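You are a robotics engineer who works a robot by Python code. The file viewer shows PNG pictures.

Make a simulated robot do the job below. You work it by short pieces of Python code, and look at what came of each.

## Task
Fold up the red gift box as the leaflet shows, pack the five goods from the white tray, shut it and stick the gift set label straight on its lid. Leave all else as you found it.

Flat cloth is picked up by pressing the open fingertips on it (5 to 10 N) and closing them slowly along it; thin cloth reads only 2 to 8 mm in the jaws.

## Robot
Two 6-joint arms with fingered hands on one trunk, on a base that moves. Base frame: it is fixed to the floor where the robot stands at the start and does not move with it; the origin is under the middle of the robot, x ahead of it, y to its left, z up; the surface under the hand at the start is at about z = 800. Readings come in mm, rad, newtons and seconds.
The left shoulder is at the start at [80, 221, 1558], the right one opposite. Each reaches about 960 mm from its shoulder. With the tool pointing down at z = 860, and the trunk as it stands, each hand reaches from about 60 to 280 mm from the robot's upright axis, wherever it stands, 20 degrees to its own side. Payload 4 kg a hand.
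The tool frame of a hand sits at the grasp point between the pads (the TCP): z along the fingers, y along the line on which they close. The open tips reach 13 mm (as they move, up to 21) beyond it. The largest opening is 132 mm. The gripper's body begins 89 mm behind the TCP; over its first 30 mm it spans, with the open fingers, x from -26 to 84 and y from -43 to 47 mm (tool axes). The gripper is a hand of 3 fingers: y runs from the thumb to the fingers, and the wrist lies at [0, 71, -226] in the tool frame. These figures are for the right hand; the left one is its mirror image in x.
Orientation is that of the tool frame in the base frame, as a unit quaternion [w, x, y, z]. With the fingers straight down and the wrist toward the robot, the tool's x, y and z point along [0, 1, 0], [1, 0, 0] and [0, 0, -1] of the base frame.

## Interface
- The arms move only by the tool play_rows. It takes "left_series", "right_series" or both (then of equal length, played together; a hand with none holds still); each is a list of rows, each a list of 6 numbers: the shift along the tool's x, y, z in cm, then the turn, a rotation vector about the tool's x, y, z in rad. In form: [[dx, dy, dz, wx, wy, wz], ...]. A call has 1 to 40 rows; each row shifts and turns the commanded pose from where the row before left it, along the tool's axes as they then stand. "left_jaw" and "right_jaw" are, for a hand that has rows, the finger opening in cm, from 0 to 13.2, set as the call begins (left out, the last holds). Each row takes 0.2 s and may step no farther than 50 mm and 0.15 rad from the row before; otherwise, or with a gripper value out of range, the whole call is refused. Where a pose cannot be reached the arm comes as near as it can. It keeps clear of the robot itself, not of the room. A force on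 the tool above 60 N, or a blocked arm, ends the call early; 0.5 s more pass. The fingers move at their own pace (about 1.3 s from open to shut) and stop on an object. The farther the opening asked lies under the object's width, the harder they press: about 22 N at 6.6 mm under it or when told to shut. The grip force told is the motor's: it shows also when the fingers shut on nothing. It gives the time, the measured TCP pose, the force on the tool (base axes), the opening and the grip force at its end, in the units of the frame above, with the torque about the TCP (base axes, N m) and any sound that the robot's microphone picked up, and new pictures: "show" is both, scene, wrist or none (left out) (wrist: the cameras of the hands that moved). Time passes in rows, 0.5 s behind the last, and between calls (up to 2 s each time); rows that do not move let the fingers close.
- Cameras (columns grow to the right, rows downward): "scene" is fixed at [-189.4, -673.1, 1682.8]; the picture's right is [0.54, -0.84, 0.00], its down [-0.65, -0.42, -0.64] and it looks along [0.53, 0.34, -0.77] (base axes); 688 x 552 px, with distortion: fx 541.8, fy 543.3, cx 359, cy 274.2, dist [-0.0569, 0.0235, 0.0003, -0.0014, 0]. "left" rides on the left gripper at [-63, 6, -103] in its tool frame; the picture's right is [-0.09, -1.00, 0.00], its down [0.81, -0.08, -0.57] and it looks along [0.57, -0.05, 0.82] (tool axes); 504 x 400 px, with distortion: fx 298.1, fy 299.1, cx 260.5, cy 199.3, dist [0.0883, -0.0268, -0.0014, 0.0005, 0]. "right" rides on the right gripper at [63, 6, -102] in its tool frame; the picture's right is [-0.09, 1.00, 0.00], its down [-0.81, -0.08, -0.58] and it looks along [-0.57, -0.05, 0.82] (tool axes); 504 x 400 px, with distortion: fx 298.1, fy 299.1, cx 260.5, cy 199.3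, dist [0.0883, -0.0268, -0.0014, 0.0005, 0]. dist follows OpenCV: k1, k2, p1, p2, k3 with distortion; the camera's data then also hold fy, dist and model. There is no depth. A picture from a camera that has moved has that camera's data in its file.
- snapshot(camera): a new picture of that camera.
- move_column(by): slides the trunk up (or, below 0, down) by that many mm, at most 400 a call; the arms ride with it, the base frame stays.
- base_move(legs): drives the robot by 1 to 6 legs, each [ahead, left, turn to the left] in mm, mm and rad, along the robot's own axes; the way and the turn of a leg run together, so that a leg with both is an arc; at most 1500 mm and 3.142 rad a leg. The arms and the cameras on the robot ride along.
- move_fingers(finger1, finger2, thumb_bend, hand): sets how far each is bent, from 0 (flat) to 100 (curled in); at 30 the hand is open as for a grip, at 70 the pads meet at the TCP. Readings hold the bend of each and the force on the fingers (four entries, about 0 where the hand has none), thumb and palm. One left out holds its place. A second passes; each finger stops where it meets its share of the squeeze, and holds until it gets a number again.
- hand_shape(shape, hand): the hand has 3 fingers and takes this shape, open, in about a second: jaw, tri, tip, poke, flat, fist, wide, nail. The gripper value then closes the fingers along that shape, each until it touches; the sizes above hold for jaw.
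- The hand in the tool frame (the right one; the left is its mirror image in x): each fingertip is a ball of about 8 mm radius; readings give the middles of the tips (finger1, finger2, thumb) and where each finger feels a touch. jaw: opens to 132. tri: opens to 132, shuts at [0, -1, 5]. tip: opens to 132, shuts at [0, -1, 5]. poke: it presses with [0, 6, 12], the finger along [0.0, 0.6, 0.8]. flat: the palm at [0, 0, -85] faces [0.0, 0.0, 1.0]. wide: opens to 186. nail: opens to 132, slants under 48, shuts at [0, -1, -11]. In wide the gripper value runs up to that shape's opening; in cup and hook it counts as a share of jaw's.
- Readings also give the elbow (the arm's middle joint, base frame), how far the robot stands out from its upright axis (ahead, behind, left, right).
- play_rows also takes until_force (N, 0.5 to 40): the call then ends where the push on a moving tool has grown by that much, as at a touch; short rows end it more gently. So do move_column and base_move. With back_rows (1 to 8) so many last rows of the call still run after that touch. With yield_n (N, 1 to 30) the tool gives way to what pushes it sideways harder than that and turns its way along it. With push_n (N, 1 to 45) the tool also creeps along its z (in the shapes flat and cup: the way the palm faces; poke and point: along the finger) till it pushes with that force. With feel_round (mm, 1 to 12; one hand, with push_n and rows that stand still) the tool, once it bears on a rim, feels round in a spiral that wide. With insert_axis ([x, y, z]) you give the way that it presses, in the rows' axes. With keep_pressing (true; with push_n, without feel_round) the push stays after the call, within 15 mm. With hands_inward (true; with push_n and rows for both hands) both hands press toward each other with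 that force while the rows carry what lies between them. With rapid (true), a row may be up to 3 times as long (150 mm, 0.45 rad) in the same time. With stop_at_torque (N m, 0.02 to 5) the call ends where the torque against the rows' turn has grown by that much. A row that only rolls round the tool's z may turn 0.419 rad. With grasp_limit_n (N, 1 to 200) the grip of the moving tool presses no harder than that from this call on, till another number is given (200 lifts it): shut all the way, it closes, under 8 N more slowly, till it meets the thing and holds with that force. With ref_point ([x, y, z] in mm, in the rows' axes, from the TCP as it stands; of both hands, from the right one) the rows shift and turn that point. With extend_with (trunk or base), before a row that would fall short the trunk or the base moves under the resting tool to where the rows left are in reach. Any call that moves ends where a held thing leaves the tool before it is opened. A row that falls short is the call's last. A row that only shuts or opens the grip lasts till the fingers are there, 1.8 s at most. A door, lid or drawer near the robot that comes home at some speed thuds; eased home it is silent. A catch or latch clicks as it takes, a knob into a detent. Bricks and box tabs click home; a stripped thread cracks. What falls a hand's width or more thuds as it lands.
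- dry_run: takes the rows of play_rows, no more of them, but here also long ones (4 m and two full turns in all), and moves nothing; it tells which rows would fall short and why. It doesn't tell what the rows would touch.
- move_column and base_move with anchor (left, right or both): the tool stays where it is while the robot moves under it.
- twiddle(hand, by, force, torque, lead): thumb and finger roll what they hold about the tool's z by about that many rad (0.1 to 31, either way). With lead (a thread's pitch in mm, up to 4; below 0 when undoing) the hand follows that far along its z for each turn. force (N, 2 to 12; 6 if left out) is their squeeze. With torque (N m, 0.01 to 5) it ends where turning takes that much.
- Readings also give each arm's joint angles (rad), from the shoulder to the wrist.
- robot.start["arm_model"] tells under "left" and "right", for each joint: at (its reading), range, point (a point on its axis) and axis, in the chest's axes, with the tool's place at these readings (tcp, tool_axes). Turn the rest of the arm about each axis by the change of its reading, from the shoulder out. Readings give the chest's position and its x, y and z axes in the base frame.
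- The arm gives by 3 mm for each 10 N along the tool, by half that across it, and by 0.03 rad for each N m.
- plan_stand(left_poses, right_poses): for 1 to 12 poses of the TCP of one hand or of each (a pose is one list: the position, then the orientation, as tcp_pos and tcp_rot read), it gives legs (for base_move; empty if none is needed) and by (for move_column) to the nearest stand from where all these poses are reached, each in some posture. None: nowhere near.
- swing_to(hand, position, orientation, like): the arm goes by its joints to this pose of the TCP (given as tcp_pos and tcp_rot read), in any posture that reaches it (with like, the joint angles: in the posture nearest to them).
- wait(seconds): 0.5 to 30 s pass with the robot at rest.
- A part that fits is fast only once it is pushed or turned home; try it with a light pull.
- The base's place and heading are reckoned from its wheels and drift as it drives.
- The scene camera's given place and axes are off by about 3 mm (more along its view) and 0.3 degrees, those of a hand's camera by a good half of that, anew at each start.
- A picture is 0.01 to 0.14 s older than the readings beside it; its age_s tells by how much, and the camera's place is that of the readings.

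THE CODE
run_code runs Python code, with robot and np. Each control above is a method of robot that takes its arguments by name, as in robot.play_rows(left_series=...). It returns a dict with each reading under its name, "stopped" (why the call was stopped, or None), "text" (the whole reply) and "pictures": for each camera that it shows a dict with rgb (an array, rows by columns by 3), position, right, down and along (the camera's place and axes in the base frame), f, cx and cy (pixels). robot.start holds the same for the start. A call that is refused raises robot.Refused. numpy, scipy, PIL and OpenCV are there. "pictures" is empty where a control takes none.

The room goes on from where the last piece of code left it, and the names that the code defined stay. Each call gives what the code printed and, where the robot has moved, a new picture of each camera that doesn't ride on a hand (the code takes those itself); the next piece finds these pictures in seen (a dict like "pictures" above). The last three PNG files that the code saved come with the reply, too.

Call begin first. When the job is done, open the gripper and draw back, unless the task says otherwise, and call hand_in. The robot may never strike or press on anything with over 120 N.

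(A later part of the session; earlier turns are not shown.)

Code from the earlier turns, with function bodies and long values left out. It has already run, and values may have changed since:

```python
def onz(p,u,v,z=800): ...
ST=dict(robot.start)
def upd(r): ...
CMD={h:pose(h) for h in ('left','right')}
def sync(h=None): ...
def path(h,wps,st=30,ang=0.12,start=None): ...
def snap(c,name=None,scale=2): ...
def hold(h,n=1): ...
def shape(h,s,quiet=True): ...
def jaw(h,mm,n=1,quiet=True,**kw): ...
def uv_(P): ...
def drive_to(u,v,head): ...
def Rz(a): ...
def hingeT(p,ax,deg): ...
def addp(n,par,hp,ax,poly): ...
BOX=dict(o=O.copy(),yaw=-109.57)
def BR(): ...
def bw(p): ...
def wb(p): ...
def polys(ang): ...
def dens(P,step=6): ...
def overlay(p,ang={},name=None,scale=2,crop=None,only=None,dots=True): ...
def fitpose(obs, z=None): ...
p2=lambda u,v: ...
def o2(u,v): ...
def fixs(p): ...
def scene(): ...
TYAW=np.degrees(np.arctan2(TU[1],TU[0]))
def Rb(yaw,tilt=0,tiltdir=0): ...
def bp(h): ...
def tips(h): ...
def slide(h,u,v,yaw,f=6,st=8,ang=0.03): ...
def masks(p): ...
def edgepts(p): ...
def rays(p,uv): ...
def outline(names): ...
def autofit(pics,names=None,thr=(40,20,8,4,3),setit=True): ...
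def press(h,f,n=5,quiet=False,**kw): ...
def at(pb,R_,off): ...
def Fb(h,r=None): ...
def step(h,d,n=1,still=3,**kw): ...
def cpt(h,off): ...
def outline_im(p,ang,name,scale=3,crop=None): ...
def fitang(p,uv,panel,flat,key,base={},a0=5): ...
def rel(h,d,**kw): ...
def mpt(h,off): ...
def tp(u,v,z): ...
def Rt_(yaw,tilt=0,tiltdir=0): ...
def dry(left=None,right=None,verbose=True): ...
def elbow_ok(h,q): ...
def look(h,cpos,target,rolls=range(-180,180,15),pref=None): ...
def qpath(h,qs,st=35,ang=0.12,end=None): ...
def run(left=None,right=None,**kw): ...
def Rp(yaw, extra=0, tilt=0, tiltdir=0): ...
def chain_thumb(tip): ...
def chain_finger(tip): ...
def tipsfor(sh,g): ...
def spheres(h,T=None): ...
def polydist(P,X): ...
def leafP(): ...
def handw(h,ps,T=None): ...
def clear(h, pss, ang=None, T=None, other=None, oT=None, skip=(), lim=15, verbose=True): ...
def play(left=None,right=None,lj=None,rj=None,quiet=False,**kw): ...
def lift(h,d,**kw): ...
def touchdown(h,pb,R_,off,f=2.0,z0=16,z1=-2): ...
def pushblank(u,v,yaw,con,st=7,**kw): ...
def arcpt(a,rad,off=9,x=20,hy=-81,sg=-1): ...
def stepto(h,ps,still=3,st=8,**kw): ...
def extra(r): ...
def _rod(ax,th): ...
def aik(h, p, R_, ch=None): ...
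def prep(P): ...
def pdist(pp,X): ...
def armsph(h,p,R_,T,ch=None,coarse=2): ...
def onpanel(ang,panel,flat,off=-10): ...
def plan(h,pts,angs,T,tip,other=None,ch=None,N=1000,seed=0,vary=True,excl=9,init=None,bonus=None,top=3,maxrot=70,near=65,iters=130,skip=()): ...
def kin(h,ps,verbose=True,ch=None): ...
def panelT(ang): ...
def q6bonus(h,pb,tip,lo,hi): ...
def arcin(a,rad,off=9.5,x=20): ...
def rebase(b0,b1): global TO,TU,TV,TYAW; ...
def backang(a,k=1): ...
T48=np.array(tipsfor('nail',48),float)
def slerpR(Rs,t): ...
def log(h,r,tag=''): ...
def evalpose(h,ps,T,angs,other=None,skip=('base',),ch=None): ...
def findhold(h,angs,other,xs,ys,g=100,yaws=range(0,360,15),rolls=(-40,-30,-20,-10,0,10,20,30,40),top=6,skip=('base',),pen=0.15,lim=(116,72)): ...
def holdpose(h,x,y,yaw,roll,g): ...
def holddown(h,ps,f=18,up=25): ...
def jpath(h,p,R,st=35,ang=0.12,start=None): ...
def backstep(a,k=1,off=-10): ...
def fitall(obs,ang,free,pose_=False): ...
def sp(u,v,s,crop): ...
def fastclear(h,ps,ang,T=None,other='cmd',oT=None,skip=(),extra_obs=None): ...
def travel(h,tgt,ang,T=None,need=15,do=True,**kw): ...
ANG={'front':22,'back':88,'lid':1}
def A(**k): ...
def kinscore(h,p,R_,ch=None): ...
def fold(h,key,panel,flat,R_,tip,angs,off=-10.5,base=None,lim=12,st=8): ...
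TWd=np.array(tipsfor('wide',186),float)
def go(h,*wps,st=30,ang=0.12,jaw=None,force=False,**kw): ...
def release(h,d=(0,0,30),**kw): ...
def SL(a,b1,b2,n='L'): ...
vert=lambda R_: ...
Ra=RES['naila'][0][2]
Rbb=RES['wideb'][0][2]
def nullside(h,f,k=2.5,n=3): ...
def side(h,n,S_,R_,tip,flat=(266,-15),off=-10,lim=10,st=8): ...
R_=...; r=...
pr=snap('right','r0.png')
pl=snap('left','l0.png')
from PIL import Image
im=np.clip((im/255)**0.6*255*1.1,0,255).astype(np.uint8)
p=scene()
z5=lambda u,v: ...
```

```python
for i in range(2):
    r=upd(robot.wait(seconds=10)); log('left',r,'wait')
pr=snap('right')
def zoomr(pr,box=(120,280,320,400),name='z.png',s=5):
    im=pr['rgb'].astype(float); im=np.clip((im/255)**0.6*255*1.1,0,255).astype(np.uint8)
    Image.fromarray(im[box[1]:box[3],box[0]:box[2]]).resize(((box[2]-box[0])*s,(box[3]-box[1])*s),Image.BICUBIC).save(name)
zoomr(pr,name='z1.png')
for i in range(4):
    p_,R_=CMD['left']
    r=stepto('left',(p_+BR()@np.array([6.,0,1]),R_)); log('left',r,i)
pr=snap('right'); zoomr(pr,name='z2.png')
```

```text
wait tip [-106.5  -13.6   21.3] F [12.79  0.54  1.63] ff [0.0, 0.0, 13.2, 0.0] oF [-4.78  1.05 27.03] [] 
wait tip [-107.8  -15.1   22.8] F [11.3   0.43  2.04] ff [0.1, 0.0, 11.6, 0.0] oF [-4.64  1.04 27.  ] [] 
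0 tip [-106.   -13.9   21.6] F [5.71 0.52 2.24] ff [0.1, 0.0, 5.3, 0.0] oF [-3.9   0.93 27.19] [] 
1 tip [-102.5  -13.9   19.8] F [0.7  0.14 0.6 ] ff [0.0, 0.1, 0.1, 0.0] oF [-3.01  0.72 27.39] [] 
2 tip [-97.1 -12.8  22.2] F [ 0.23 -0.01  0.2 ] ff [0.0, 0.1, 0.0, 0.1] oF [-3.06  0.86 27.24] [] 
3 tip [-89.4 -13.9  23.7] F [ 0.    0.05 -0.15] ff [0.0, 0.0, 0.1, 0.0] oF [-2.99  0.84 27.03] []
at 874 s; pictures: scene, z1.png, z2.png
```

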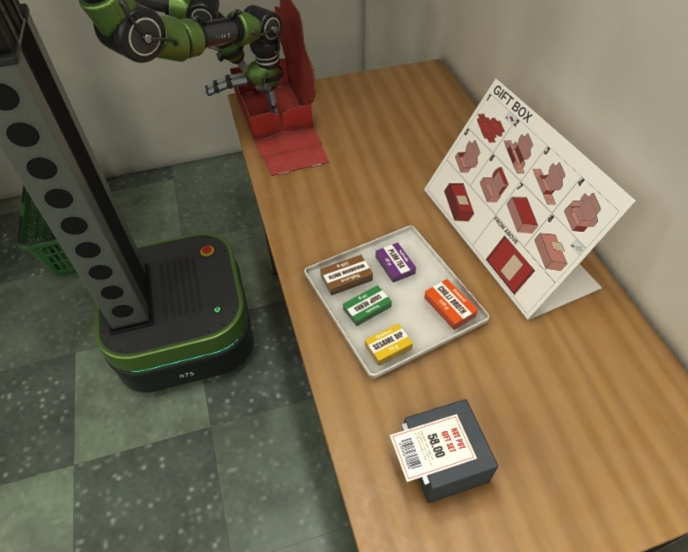

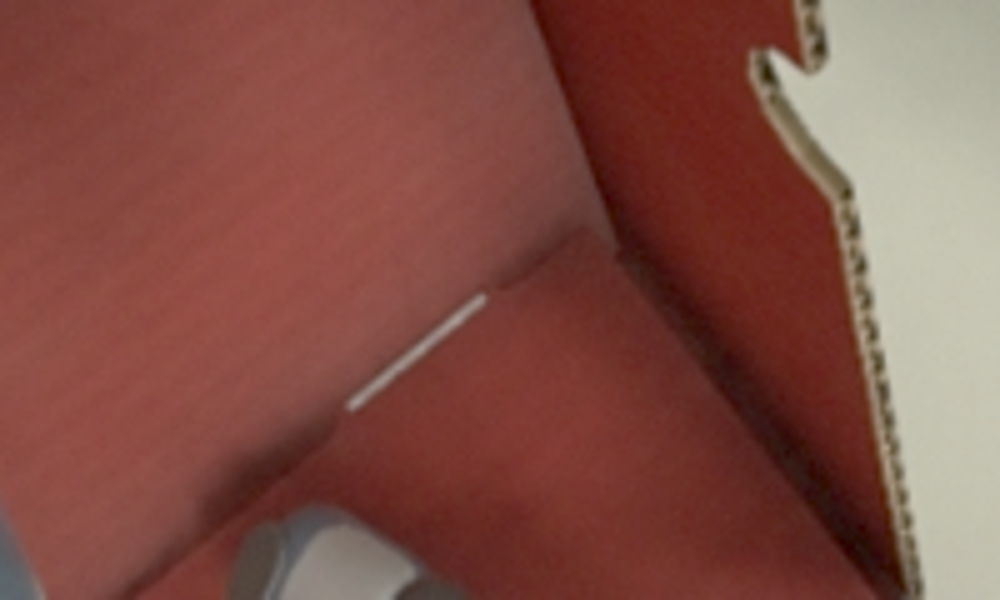

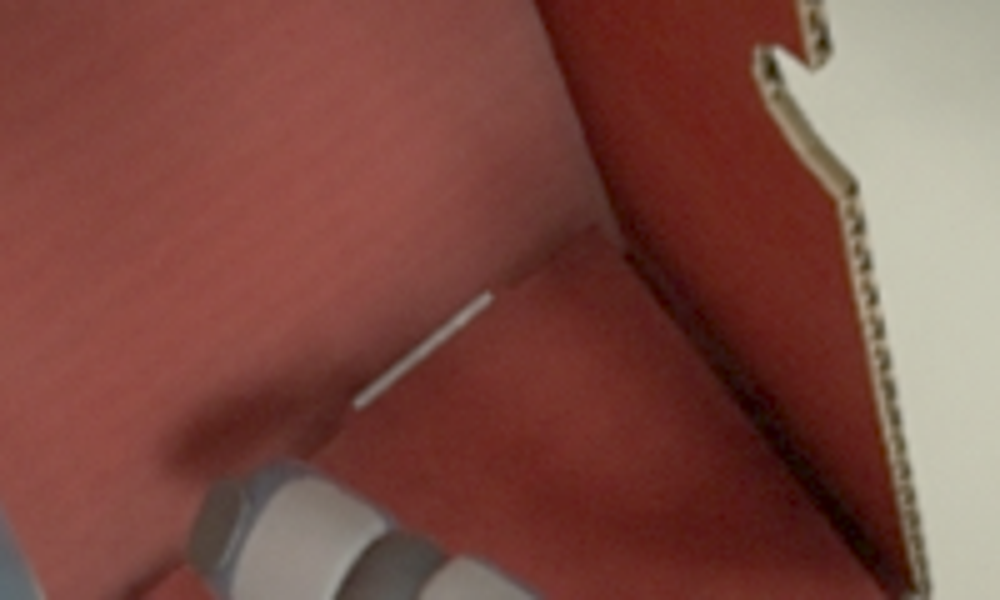

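```python
BOX['o']=bw([-5.3,0.5,0]); 
ANG.update(soL=88,spL=82,siL=91,ebL=90,efL=90)
p=scene(); overlay(p,ANG,'s.png',4,(190,0,430,190)); overlay(pr,ANG,'r.png',2)
Tj=np.array(tipsfor('jaw',60),float); print(Tj)
for yaw in (0,90,180,270):
    R_=Rb(yaw); print(yaw,(BR().T@R_)[:,1].round(2))
for ysgn in (1,-1):
  for y0 in (0,-10):
    for tilt in (0,10,20,30):
        # tilt about box x so that the hand leans toward the front
        z=np.array([0,np.sin(np.radians(tilt)),-np.cos(np.radians(tilt))]); y=np.array([ysgn,0,0.])
        R_=BR()@np.c_[np.cross(y,z),y,z]
        ps=(bw([-117,y0,19]),R_)
        print(ysgn,y0,tilt,'kin %.0f'%kin('left',[ps],False),aik('left',*ps)[0].round(2),clear('left',ps,ANG,Tj,oT=TWd,lim=12,verbose=False,skip=('base',))[:5])
```

```text
[[ 12.  38.   5.]
 [-12.  38.   5.]
 [  0. -39.   4.]]
0 [1. 0. 0.]
90 [0. 1. 0.]
180 [-1.  0.  0.]
270 [-0. -1.  0.]
1 0 0 kin 51 [[-0.22  0.07  1.19 -0.67 -1.5  -1.17]] [(3.6, 'other', 'wrist', 0), (7.8, 'table', 'f3', 0)]
1 0 10 kin 61 [[-0.25 -0.03  1.29 -0.73 -1.4  -1.03]] [(5.8, 'table', 'f3', 0), (6.5, 'other', 'wrist', 0)]
1 0 20 kin 71 [[-0.28 -0.12  1.35 -0.81 -1.29 -0.85]] [(4.0, 'table', 'f3', 0), (9.2, 'front', 'cam', 0), (10.6, 'siL', 'cam', 0), (10.6, 'spL', 'cam', 0), (11.9, 'efL', 'cam', 0)]
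1 0 30 kin 81 [[-0.33 -0.18  1.35 -0.92 -1.2  -0.63]] [(2.5, 'table', 'f3', 0), (9.4, 'front', 'cam', 0), (10.7, 'siL', 'palm', 0), (10.7, 'spL', 'palm', 0), (11.6, 'efL', 'cam', 0)]
1 -10 0 kin 50 [[-0.22  0.04  1.22 -0.67 -1.5  -1.16]] [(2.9, 'other', 'wrist', 0), (7.8, 'table', 'f3', 0)]
1 -10 10 kin 60 [[-0.26 -0.06  1.32 -0.73 -1.41 -1.02]] [(5.8, 'table', 'f3', 0), (8.9, 'other', 'wrist', 0)]
1 -10 20 kin 71 [[-0.29 -0.14  1.37 -0.81 -1.3  -0.84]] [(4.0, 'table', 'f3', 0)]
1 -10 30 kin 80 [[-0.34 -0.21  1.37 -0.92 -1.21 -0.62]] [(2.5, 'table', 'f3', 0), (10.7, 'siL', 'palm', 0), (10.7, 'spL', 'palm', 0)]
-1 0 0 kin 60 [[ 0.17  0.04  1.22  0.71 -1.41  1.28]] [(-5.9, 'wL', 'cam', 0), (-2.3, 'lid', 'cam', 0), (8.7, 'table', 'th2', 0)]
-1 0 10 kin 72 [[ 0.18 -0.07  1.33  0.75 -1.29  1.15]] [(8.8, 'table', 'th2', 0)]
-1 0 20 kin 79 [[ 0.2  -0.15  1.38  0.83 -1.16  0.98]] [(8.9, 'table', 'th2', 0)]
-1 0 30 kin 59 [[ 0.22 -0.22  1.39  0.95 -1.04  0.75]] [(9.2, 'table', 'th2', 0), (10.7, 'siL', 'palm', 0), (10.7, 'spL', 'palm', 0)]
-1 -10 0 kin 59 [[ 0.17  0.01  1.26  0.71 -1.41  1.28]] [(4.1, 'wL', 'cam', 0), (6.4, 'lid', 'cam', 0), (8.7, 'table', 'th2', 0)]
-1 -10 10 kin 71 [[ 0.18 -0.09  1.36  0.75 -1.29  1.15]] [(8.8, 'table', 'th2', 0)]
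-1 -10 20 kin 72 [[ 0.2  -0.18  1.41  0.83 -1.16  0.97]] [(8.9, 'table', 'th2', 0)]
-1 -10 30 kin 52 [[ 0.22 -0.25  1.41  0.95 -1.04  0.74]] [(9.2, 'table', 'th2', 0), (10.7, 'siL', 'palm', 0), (10.7, 'spL', 'palm', 0)]
at 874 s; pictures: s.png, r.png
```

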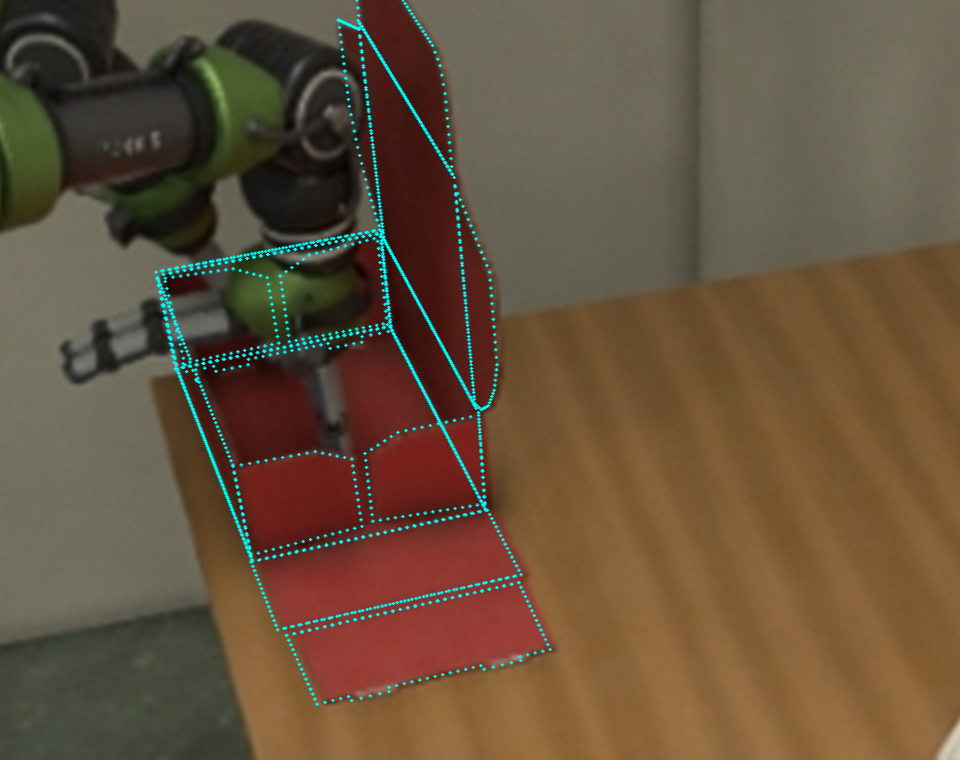

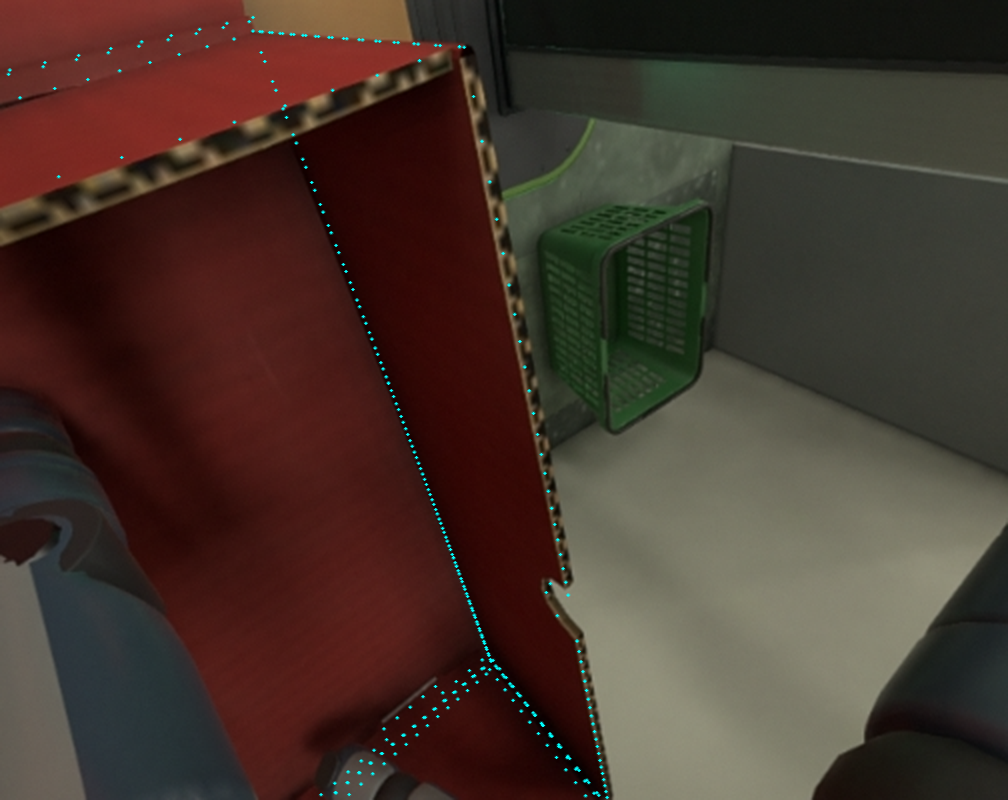

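```python
def Rpinch(ysgn,tilt):
    z=np.array([0,np.sin(np.radians(tilt)),-np.cos(np.radians(tilt))]); y=np.array([ysgn,0,0.])
    return BR()@np.c_[np.cross(y,z),y,z]
p_,R_=CMD['left']
ps=path('left',[(p_+BR()@np.array([8.,0,10]),R_),(p_+BR()@np.array([8.,-5,95]),R_)],20)
print(fastclear('left',ps,ANG,TWd,oT=TWd,skip=('base',)).min(0))
r=run(left=ps,quiet=True); log('left',r)
Rq=Rpinch(-1,12)
pre=(bw([-119,-25,125]),Rq)
ps=travel('left',pre,ANG,TWd,do=False); print(fastclear('left',ps,ANG,TWd,oT=TWd).min(0))
```

```text
[ 33.36298695 575.14885066  27.29134241  57.4752407  999.        ]
 tip [-76.7 -20.2 118.6] F [-0.7   0.12 -0.2 ] ff [0.1, 0.1, 0.0, 0.0] oF [-2.77  1.83 26.8 ] [] 
left jpath n 9 q [-0.26 -0.36  1.97 -0.15 -1.22  2.32] -> [ 0.2  -0.23  1.79  0.72 -1.51  1.32] zmin 921
left travel bump [0, 0, 0] minclear 44 rows 9
[114.43515436 549.31935912  44.31814277  47.22373457 999.        ]
at 876 s; pictures: scene
```

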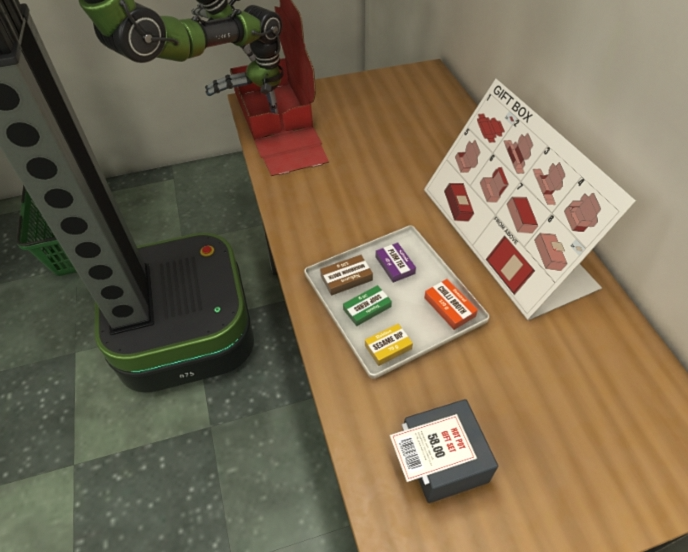

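```python
r=run(left=ps,quiet=True); shape('left','jaw'); jaw('left',60); print(tips('left'))
pl=snap('left','l0.png'); overlay(pl,ANG,'l.png',2)
```

```text
[[-156.7  -11.2  122. ]
 [-155.8  -34.   117.7]
 [ -79.5  -23.   120.3]]
at 882 s; pictures: scene, l0.png, l.png
```

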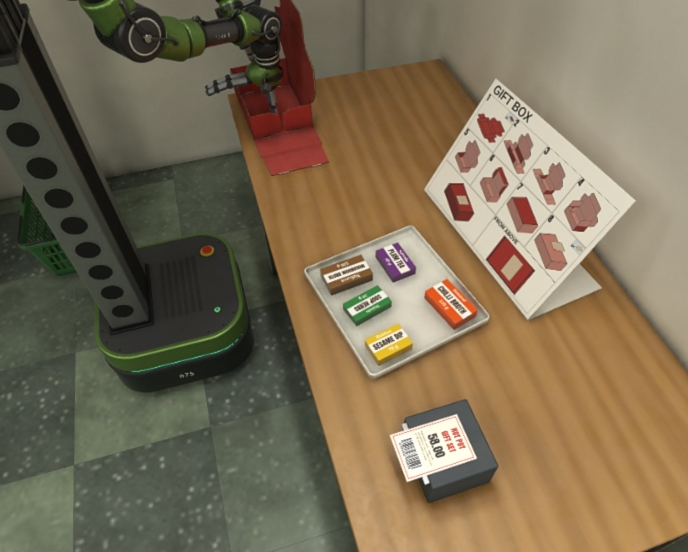

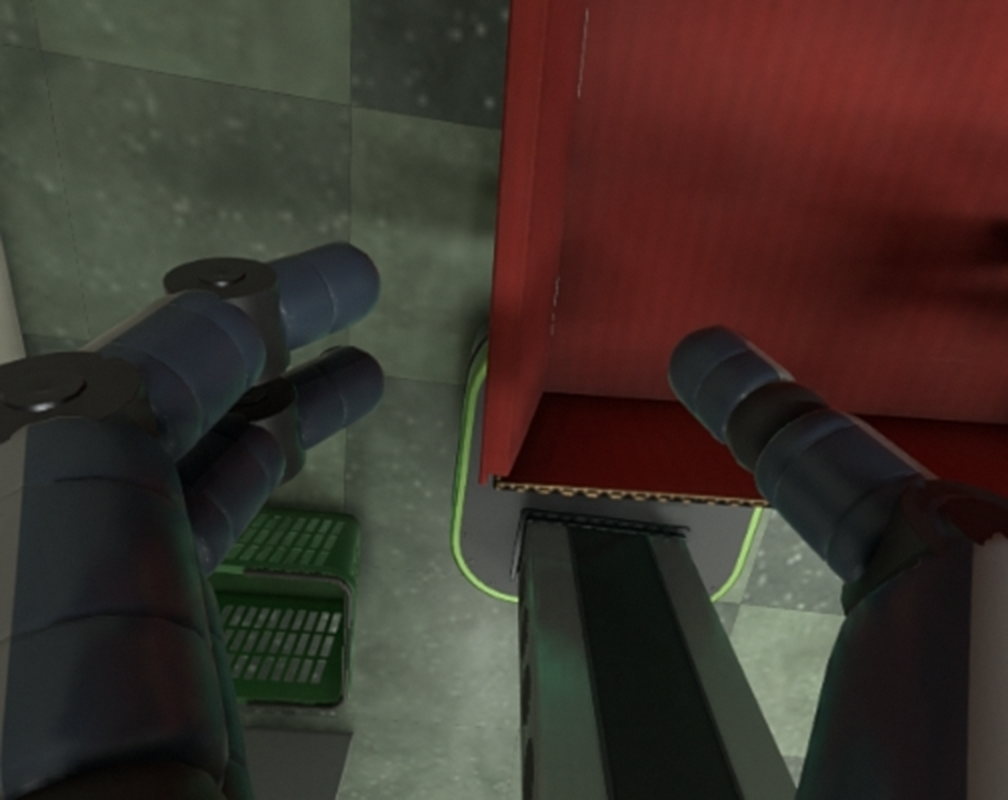

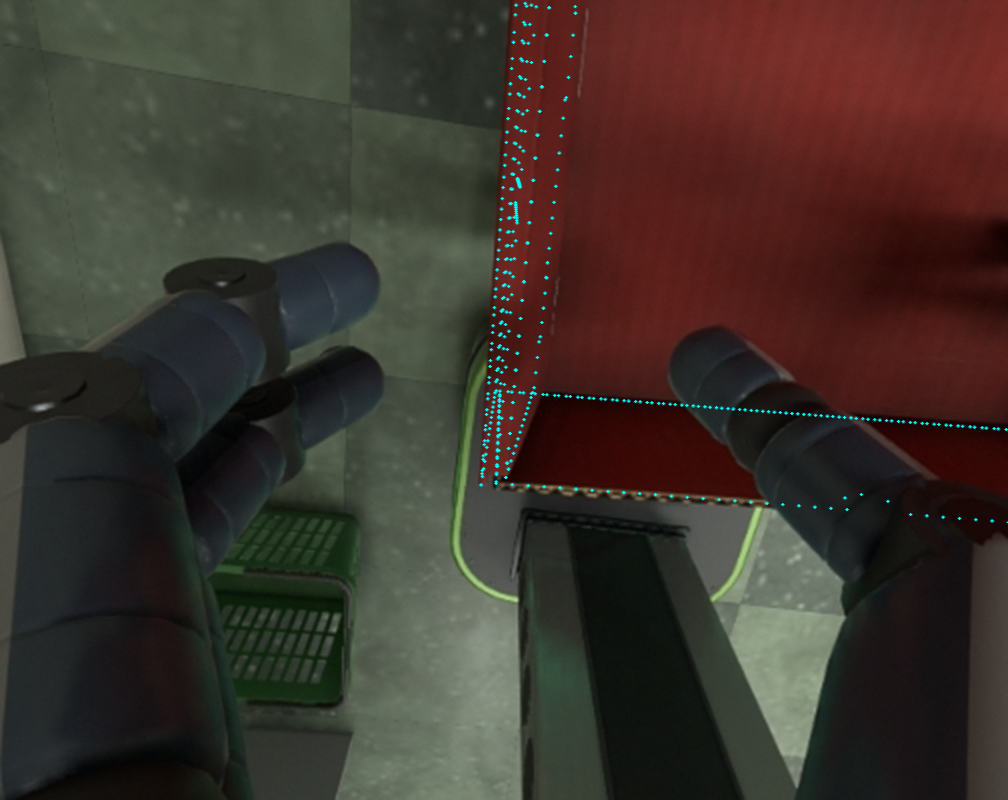

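```python
r=go('left',(bw([-118,-2,19]),Rq),st=10,until_force=4,quiet=True); log('left',r); print(tips('left'))
if not r['stopped']:
    for g in (30,14,5):
        r=play(left=hold('left',6),lj=g,quiet=True); log('left',r,g); print('  ',tips('left').tolist(),ST['left_opening'] if 'left_opening' in ST else [ (k,v) for k,v in ST.items() if 'left' in k and ('open' in k or 'grip' in k)])
pl=snap('left','l0.png'); pr=snap('right'); zoomr(pr,name='z2.png')
```

```text
 tip [-79.4  -1.4  13.3] F [ 0.9   0.64 -0.1 ] ff [0.0, 0.0, 0.1, 0.1] oF [-3.46  0.73 27.  ] [] 
[[-156.6   10.4   14.8]
 [-155.7  -12.4   10.5]
 [ -79.4   -1.4   13.3]]
30 tip [-93.4  -2.2  13.3] F [ 0.3   0.3  -0.05] ff [0.1, 0.0, 0.7, 0.0] oF [-3.26  0.21 28.06] [] 
   [[-140.3, 10.8, 14.2], [-140.8, -13.7, 10.1], [-93.4, -2.2, 13.3]] []
14 tip [-108.3   -1.2   13. ] F [-3.3   0.53 -0.04] ff [5.6, 5.4, 4.7, 0.0] oF [-2.270e+00 -1.000e-02  2.832e+01] [] 
   [[-134.9, 10.7, 13.8], [-133.2, -12.8, 8.0], [-108.3, -1.2, 13.0]] []
5 tip [-1.117e+02  1.000e-01  1.410e+01] F [-8.14 -0.23  0.03] ff [9.8, 9.8, 10.2, 0.0] oF [-1.76  0.13 28.51] [] 
   [[-133.3, 12.2, 13.6], [-133.4, -10.7, 8.7], [-111.7, 0.1, 14.1]] []
at 893 s; pictures: scene, l0.png, z2.png
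```

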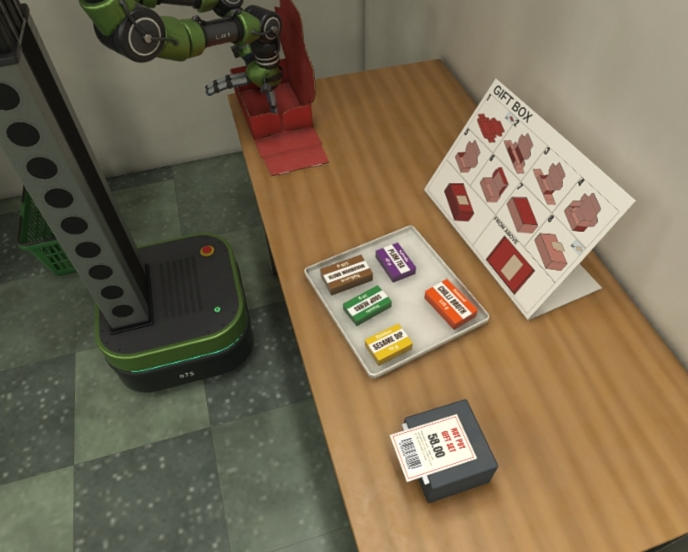

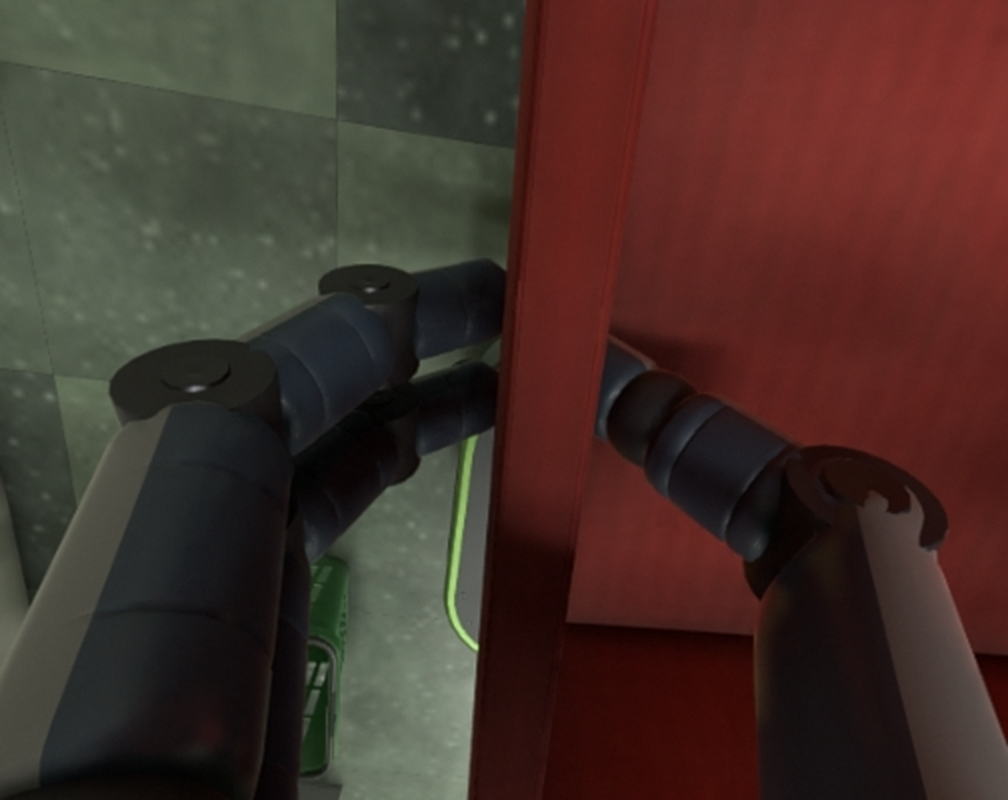

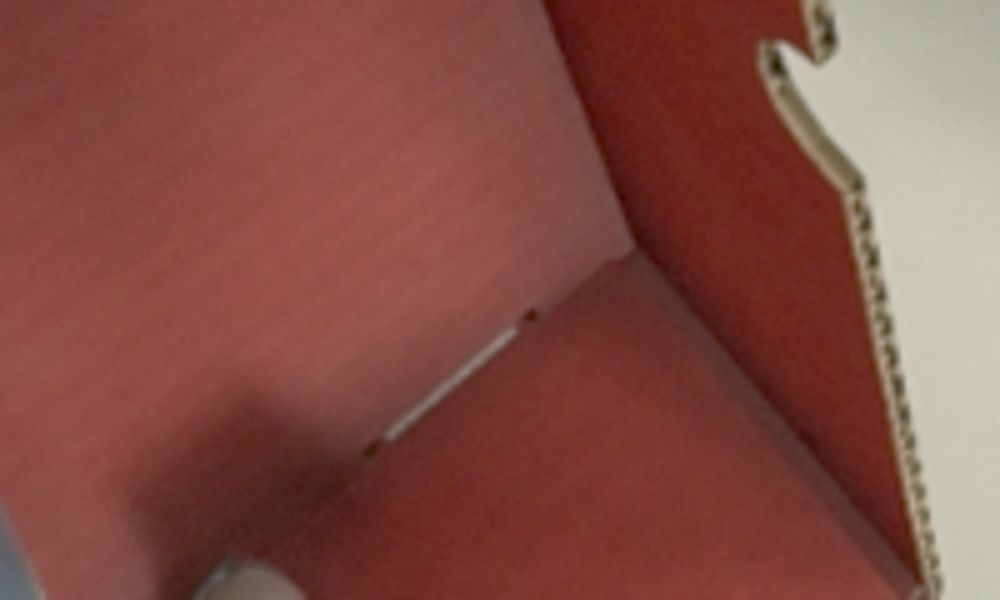

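```python
print(r['text'])
p_,R_=CMD['left']
r=stepto('left',(p_+BR()@np.array([-3.,0,0]),R_)); log('left',r)
r=play(left=hold('left',6),lj=0,quiet=True); log('left',r,0); print('  ',tips('left').tolist())
r=upd(robot.wait(seconds=3)); log('left',r,0); print('  ',tips('left').tolist())
pr=snap('right'); zoomr(pr,name='z2.png')
```

```text
t: 893.3
left_tcp_pos: [854.3, 373.7, 817.5]
left_tcp_rot: [0.102, 0.302, 0.947, -0.031]
left_wrist_force: [5.6, 7.7, 0.1]
left_mean force: [4.53, 6.77, 0.03]
left_torque: [0.08, -0.03, -0.01]
left_finger_gap: 13.2
left_finger_force: 22.1
left_shape: jaw
left_bend: [69.0, 69.0, 67.0]
left_finger forces: [9.8, 9.8, 0.0, 0.0, 10.2, 0.0]
left_fingertips: [[-11.8, 10.8, 4.5], [11.6, 10.9, 4.5], [-0.1, -10.8, 1.4]]
left_touch: [[-11.8, 6.1, 3.7], [11.4, 5.3, 4.2], [-0.1, -4.8, 0.4]]
left_joint angles: [0.194, -0.099, 0.0, 1.354, 0.757, -1.264, 1.11]
left_elbow: [573.8, 600.5, 1181.0]
right_tcp_pos: [673.3, 273.5, 862.3]
right_tcp_rot: [-0.129, -0.396, 0.861, 0.291]
right_wrist_force: [0.4, 1.2, 27.8]
right_mean force: [1.13, 1.36, 28.51]
right_still pressing with: 28
right_torque: [-1.67, -2.03, 0.13]
right_finger_gap: 184.9
right_finger_force: 0.1
right_shape: wide
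right_bend: [3.0, 3.0, 0.0]
right_finger forces: [0.0, 0.0, 0.0, 0.0, 28.4, 0.0]
right_fingertips: [[11.8, 101.9, -12.2], [-12.2, 101.2, -11.9], [-0.2, -98.7, -10.6]]
right_touch: [-, -, [3.5, -109.8, -8.1]]
right_joint angles: [-0.585, 0.183, 0.0, 1.166, -0.021, -1.302, -2.508]
right_elbow: [404.5, 242.3, 1197.3]
left joints allow a turn about the tool's z of: [4.538, -1.222]
trunk travel left (down, up): [-811.0, 29.0]
robot x, y, heading: [375.2, 476.8, -0.669]
stands out: [500.0, 290.0, 349.0, 317.0]
chest position: [376.7, 479.4, 1558.4]
chest axes: [[0.7847, -0.6199, 0.0002], [0.6199, 0.7847, -0.0019], [0.001, 0.0017, 1.0]]
 tip [-111.7   -3.5   13.4] F [-4.    0.38 -0.29] ff [8.2, 8.7, 13.0, 0.0] oF [-2.32 -0.04 28.68] [] 
0 tip [-111.2   -2.5   13. ] F [-4.25  0.29  0.05] ff [8.2, 8.7, 12.4, 0.0] oF [-1.94 -0.04 28.8 ] [] 
   [[-133.2, 8.6, 14.2], [-132.1, -14.2, 10.1], [-111.2, -2.5, 13.0]]
0 tip [-111.4   -2.6   13.1] F [-4.87  0.48 -0.1 ] ff [8.1, 8.2, 11.1, 0.0] oF [-1.91 -0.12 28.79] [] 
   [[-132.9, 8.8, 14.4], [-132.3, -14.2, 10.2], [-111.4, -2.6, 13.1]]
at 899 s; pictures: scene, z2.png
```

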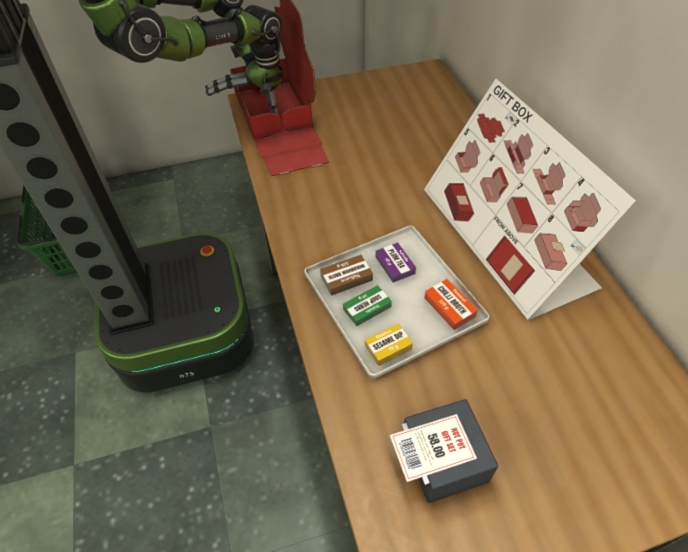

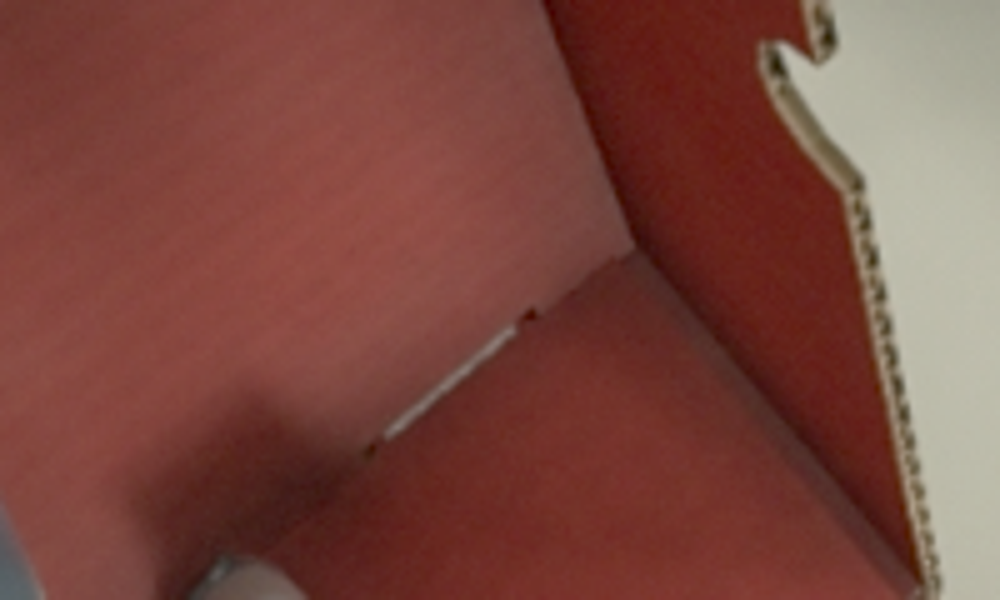

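```python
def plog(h,r,tag=''):
    o='left' if h=='right' else 'right'
    print(tag,'F',Fb(h,r).round(1),'ff',[ST[h+'_finger forces'][i] for i in (0,1,4)],'gap',ST[h+'_finger_gap'],'touch',ST[h+'_touch'],'tcp',bp(h),'oF',Fb(o,r).round(1),[x for x in extra(r) if 'joints allow' not in str(x)],r['stopped'] or '')
for i in range(5):
    p_,R_=CMD['left']
    r=stepto('left',(p_+BR()@np.array([-2.,0,0]),R_),still=5); plog('left',r,i)
    if Fb('left',r)[0]>8 or any('click' in str(x).lower() for x in extra(r)): break
pr=snap('right'); zoomr(pr,name='z2.png')
```

```text
0 F [-2.9  0.5 -0.1] ff [9.1, 8.0, 13.9] gap 11.8 touch [[-12.8, 2.7, 3.5], [10.7, 3.5, 2.6], [-0.4, -6.2, 2.0]] tcp [-123.3   -2.4   15.4] oF [-2.  -0.2 29.1] [] 
1 F [ 1.  -0.3  0.1] ff [8.0, 7.4, 17.1] gap 10.7 touch [[-12.1, 2.3, 3.0], [11.0, 2.2, 2.4], [-0.5, -7.2, 2.5]] tcp [-125.3   -1.3   14.9] oF [-2.9  0.2 28.4] [('heard', 'click, click'), 'heard: click, click']
at 903 s; pictures: scene, z2.png
```

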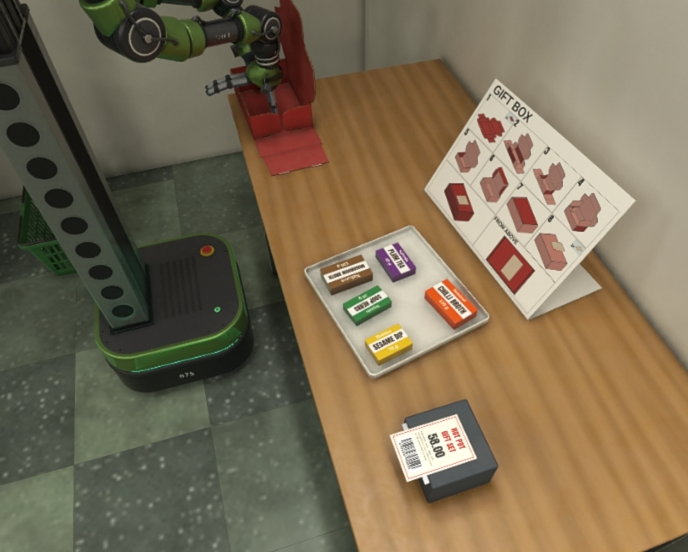

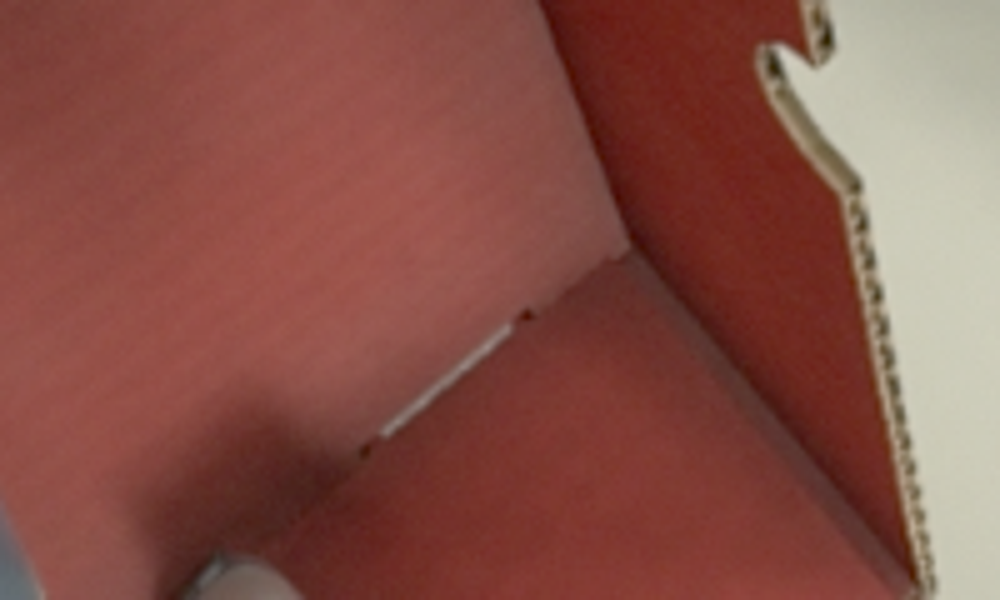

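```python
ANG.update(soL=90,spL=90,siL=90,ebL=90,efL=90)
r=release('right',(0,-5,60)); print(r['stopped'],tips('right'),Fb('left'))
p_,R_=CMD['right']
ps=path('right',[(p_+BR()@np.array([40.,-40,90]),R_)],25); print(fastclear('right',ps,ANG,TWd,oT=Tj).min(0)); kin('right',ps)
r=run(right=ps,quiet=True)
p=scene(); overlay(p,ANG,'s.png',4,(190,0,430,190))
print(T48, BR().T@Ra)
```

```text
None [[  73.4 -166.9  188.5]
 [  49.5 -164.2  187.8]
 [  77.   -17.4   52.8]] [-0.28  0.05  0.4 ]
[ 71.23912065 442.09466278  28.53599972 124.22016087 999.        ]
right kin min 20.2 at 4/5 q [-0.52  0.02  1.75  0.02 -1.8  -2.57] slack 123 maxjump 0.10 end [-0.52  0.02  1.75  0.02 -1.8  -2.57]
[[ 12.  32. -11.]
 [-12.  32. -11.]
 [  0. -33. -12.]] [[-0.41153176  0.48140424  0.77388085]
 [ 0.89938253  0.07709875  0.43031019]
 [ 0.1474879   0.87310122 -0.46469514]]
at 906 s; pictures: scene, s.png
```

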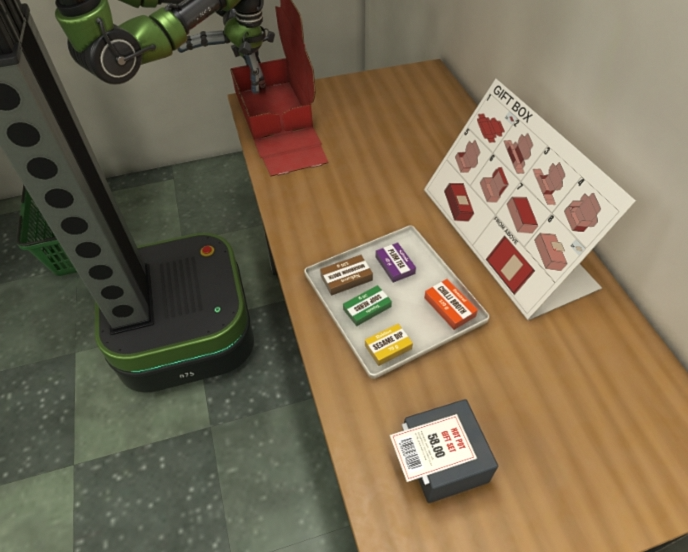

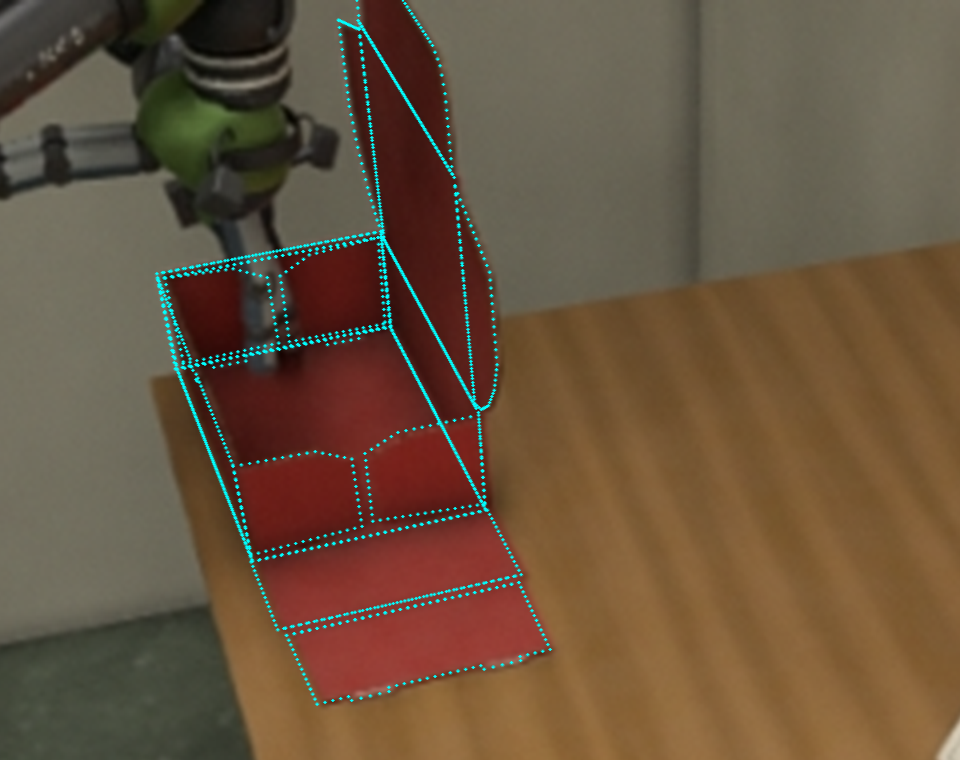

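```python
import copy,time
BOX0=copy.deepcopy(BOX)
GL=(BR().T@(CMD['left'][0]-BOX['o']),BR().T@CMD['left'][1])   # left grasp in box frame
print(GL[0].round(1))
def setbox(u,v,yaw): BOX['o']=tp(u,v,802); BOX['yaw']=TYAW+yaw
print(uv_(BOX['o']),BOX['yaw']-TYAW)
M=np.diag([-1.,1,1])
def mirror(Rl): return M@Rl@M
Ra_l=BR().T@Ra; Rbb_l=BR().T@Rbb
Sa=[(0,0,0),(15,6,5),(35,13,12),(55,13,12),(72,13,12),(90,14,13)]
Sb=[(68,13,12),(90,14,13),(90,32,28),(90,48,44),(90,63,59),(90,77,73),(90,86,84)]
for (u,v,yaw) in [(230,122,-25),(280,122,-25),(200,130,-30)]:
    setbox(u,v,yaw); print('---',u,v,yaw,'hook at',uv_(bw([266,-45,0])))
    kin('left',[(bw(GL[0]),BR()@GL[1])])
    aA=[SL(*s,n='R') for s in Sa]; aB=[SL(*s,n='R') for s in Sb]
    pa=[at(onpanel(a,'siR',(266,-45),-10),BR()@mirror(Ra_l),T48[2]) for a in aA]
    pb=[at(onpanel(a,'siR',(266,-15),-10),BR()@mirror(Rbb_l),TWd[2]) for a in aB]
    kin('right',pa); kin('right',pb)
    print(clear('right',pa,aA,T48,other=(np.array([0,2000,2000.]),np.eye(3)),verbose=False)[:8])
    print(clear('right',pb,aB,TWd,other=(np.array([0,2000,2000.]),np.eye(3)),verbose=False)[:8])
BOX.update(copy.deepcopy(BOX0))
```

```text
[-125.   -2.   19.]
[119. 107.] 2.6270225003388816
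--- 230 122 -25 hook at [452. -31.]
left kin min -41.1 at 0/1 q [-0.09  1.32  1.77  1.61 -2.42  2.75] slack 209 maxjump 0.00 end [-0.09  1.32  1.77  1.61 -2.42  2.75]
right kin min -87.8 at 5/6 q [-0.31  1.69  2.12  3.08 -2.88  2.66] slack 302 maxjump 0.41 end [-0.31  1.69  2.12  3.08 -2.88  2.66]
right kin min -75.0 at 2/7 q [-0.67  1.67  1.73 -1.77 -2.76  1.26] slack 198 maxjump 0.37 end [-0.64  1.42  2.07 -1.93 -2.74  1.05]
[(1.7, 'siR', 'th2', 4)]
[(0.3, 'siR', 'th2', 0), (12.3, 'base', 'th2', 6), (14.9, 'efR', 'th2', 6)]
--- 280 122 -25 hook at [502. -31.]
left kin min -40.4 at 0/1 q [-0.21  1.33  1.75  1.47 -2.41  2.72] slack 202 maxjump 0.00 end [-0.21  1.33  1.75  1.47 -2.41  2.72]
right kin min -81.1 at 5/6 q [-0.04  1.7   2.13  2.74 -2.82  2.09] slack 306 maxjump 0.35 end [-0.04  1.7   2.13  2.74 -2.82  2.09]
right kin min -78.1 at 0/7 q [-0.31  1.78  1.87 -2.18 -2.79  0.46] slack 212 maxjump 0.39 end [-0.49  1.44  2.13 -2.03 -2.76  0.8 ]
[(1.7, 'siR', 'th2', 4)]
[(0.3, 'siR', 'th2', 0), (12.3, 'base', 'th2', 6), (14.9, 'efR', 'th2', 6)]
--- 200 130 -30 hook at [408. -42.]
left kin min -42.8 at 0/1 q [-0.03  1.33  1.7   1.69 -2.44  2.65] slack 189 maxjump 0.00 end [-0.03  1.33  1.7   1.69 -2.44  2.65]
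right kin min -188.8 at 5/6 q [-0.55  1.67  2.09 -2.67 -2.9  -2.8 ] slack 294 maxjump 6.08 end [-0.55  1.67  2.09 -2.67 -2.9  -2.8 ]
right kin min -73.1 at 3/7 q [-0.76  1.58  1.71 -1.64 -2.74  1.59] slack 178 maxjump 0.35 end [-0.73  1.4   1.99 -1.86 -2.72  1.32]
[(1.7, 'siR', 'th2', 4)]
[(0.3, 'siR', 'th2', 0), (12.3, 'base', 'th2', 6), (14.9, 'efR', 'th2', 6)]
at 906 s; pictures: none, as the robot has not moved
```

```python
def setbox(u,v,yaw): BOX['o']=tp(u,v,0); BOX['yaw']=TYAW+yaw
FAR=(np.array([0,2000,2000.]),np.eye(3))
print(BOX)
for (u,v,yaw) in [(230,122,-25),(280,122,-25),(200,130,-30),(170,122,-25)]:
    setbox(u,v,yaw); print('---',u,v,yaw,'hook at',uv_(bw([266,-45,0])))
    kin('left',[(bw(GL[0]),BR()@GL[1])])
    aA=[SL(*s,n='R') for s in Sa]; aB=[SL(*s,n='R') for s in Sb]
    pa=[at(onpanel(a,'siR',(266,-45),-10),BR()@mirror(Ra_l),T48[2]) for a in aA]
    pb=[at(onpanel(a,'siR',(266,-15),-10),BR()@mirror(Rbb_l),TWd[2]) for a in aB]
    kin('right',pa); kin('right',pb)
    print(clear('right',pa,aA,T48,other=FAR,verbose=False)[:8])
    print(clear('right',pb,aB,TWd,other=FAR,verbose=False)[:8])
BOX.update(copy.deepcopy(BOX0))
```

```text
{'o': array([783.61053011, 273.64844608, 802.        ]), 'yaw': np.float64(-125.37744939543558)}
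--- 230 122 -25 hook at [452. -31.]
left kin min 49.9 at 0/1 q [-0.09  0.22  0.98  0.74 -1.36  0.93] slack 52 maxjump 0.00 end [-0.09  0.22  0.98  0.74 -1.36  0.93]
right kin min -47.9 at 1/6 q [ 0.65 -0.52  1.64  0.43 -0.94 -1.61] slack 128 maxjump 0.33 end [-0.31 -0.51  1.95  0.02 -1.04 -0.43]
right kin min -113.7 at 3/7 q [-0.69 -0.14  1.7  -0.39 -1.4   3.14] slack 153 maxjump 6.25 end [-0.64 -0.18  1.54 -0.4  -1.19 -3.11]
[(1.7, 'siR', 'th2', 2)]
[(0.3, 'siR', 'th2', 0), (12.3, 'base', 'th2', 6), (14.3, 'table', 'th2', 6), (14.9, 'efR', 'th2', 6)]
--- 280 122 -25 hook at [502. -31.]
left kin min 44.9 at 0/1 q [-0.21  0.25  0.94  0.77 -1.27  1.  ] slack 47 maxjump 0.00 end [-0.21  0.25  0.94  0.77 -1.27  1.  ]
right kin min -55.5 at 2/6 q [ 0.7  -0.53  1.83  0.39 -1.12 -1.58] slack 118 maxjump 0.29 end [-0.04 -0.53  1.97  0.14 -1.05 -0.74]
right kin min -4.6 at 4/7 q [-0.56 -0.21  1.67 -0.37 -1.26  3.05] slack 166 maxjump 0.16 end [-0.49 -0.25  1.6  -0.37 -1.12  3.02]
[(1.7, 'siR', 'th2', 1)]
[(0.3, 'siR', 'th2', 0), (12.3, 'base', 'th2', 6), (14.3, 'table', 'th2', 6), (14.9, 'efR', 'th2', 6)]
--- 200 130 -30 hook at [408. -42.]
left kin min 34.8 at 0/1 q [-0.03  0.31  0.85  0.71 -1.42  0.8 ] slack 37 maxjump 0.00 end [-0.03  0.31  0.85  0.71 -1.42  0.8 ]
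right kin min -12.2 at 1/6 q [ 0.3  -0.61  1.68  0.32 -0.74 -1.15] slack 136 maxjump 0.41 end [-0.55 -0.46  1.93 -0.13 -1.07 -0.06]
right kin min -13.8 at 0/7 q [-0.65 -0.31  1.99 -0.39 -1.53 -3.14] slack 135 maxjump 0.14 end [-0.73 -0.1   1.46 -0.42 -1.26 -2.94]
[(1.7, 'siR', 'th2', 5)]
[(0.3, 'siR', 'th2', 0), (12.3, 'base', 'th2', 6), (14.3, 'table', 'th2', 6), (14.9, 'efR', 'th2', 6)]
--- 170 122 -25 hook at [392. -31.]
left kin min 51.0 at 0/1 q [ 0.05  0.22  0.98  0.71 -1.44  0.83] slack 53 maxjump 0.00 end [ 0.05  0.22  0.98  0.71 -1.44  0.83]
right kin min 4.4 at 1/6 q [ 0.22 -0.58  1.66  0.32 -0.76 -1.15] slack 134 maxjump 0.36 end [-0.59 -0.44  1.91 -0.1  -1.08 -0.12]
right kin min -112.2 at 1/7 q [-0.77 -0.15  1.86 -0.39 -1.57 -3.12] slack 131 maxjump 6.23 end [-0.78 -0.08  1.44 -0.42 -1.25 -2.98]
[(1.7, 'siR', 'th2', 1)]
[(0.3, 'siR', 'th2', 0), (12.3, 'base', 'th2', 6), (14.3, 'table', 'th2', 6), (14.9, 'efR', 'th2', 6)]
at 906 s; pictures: none, as the robot has not moved
```

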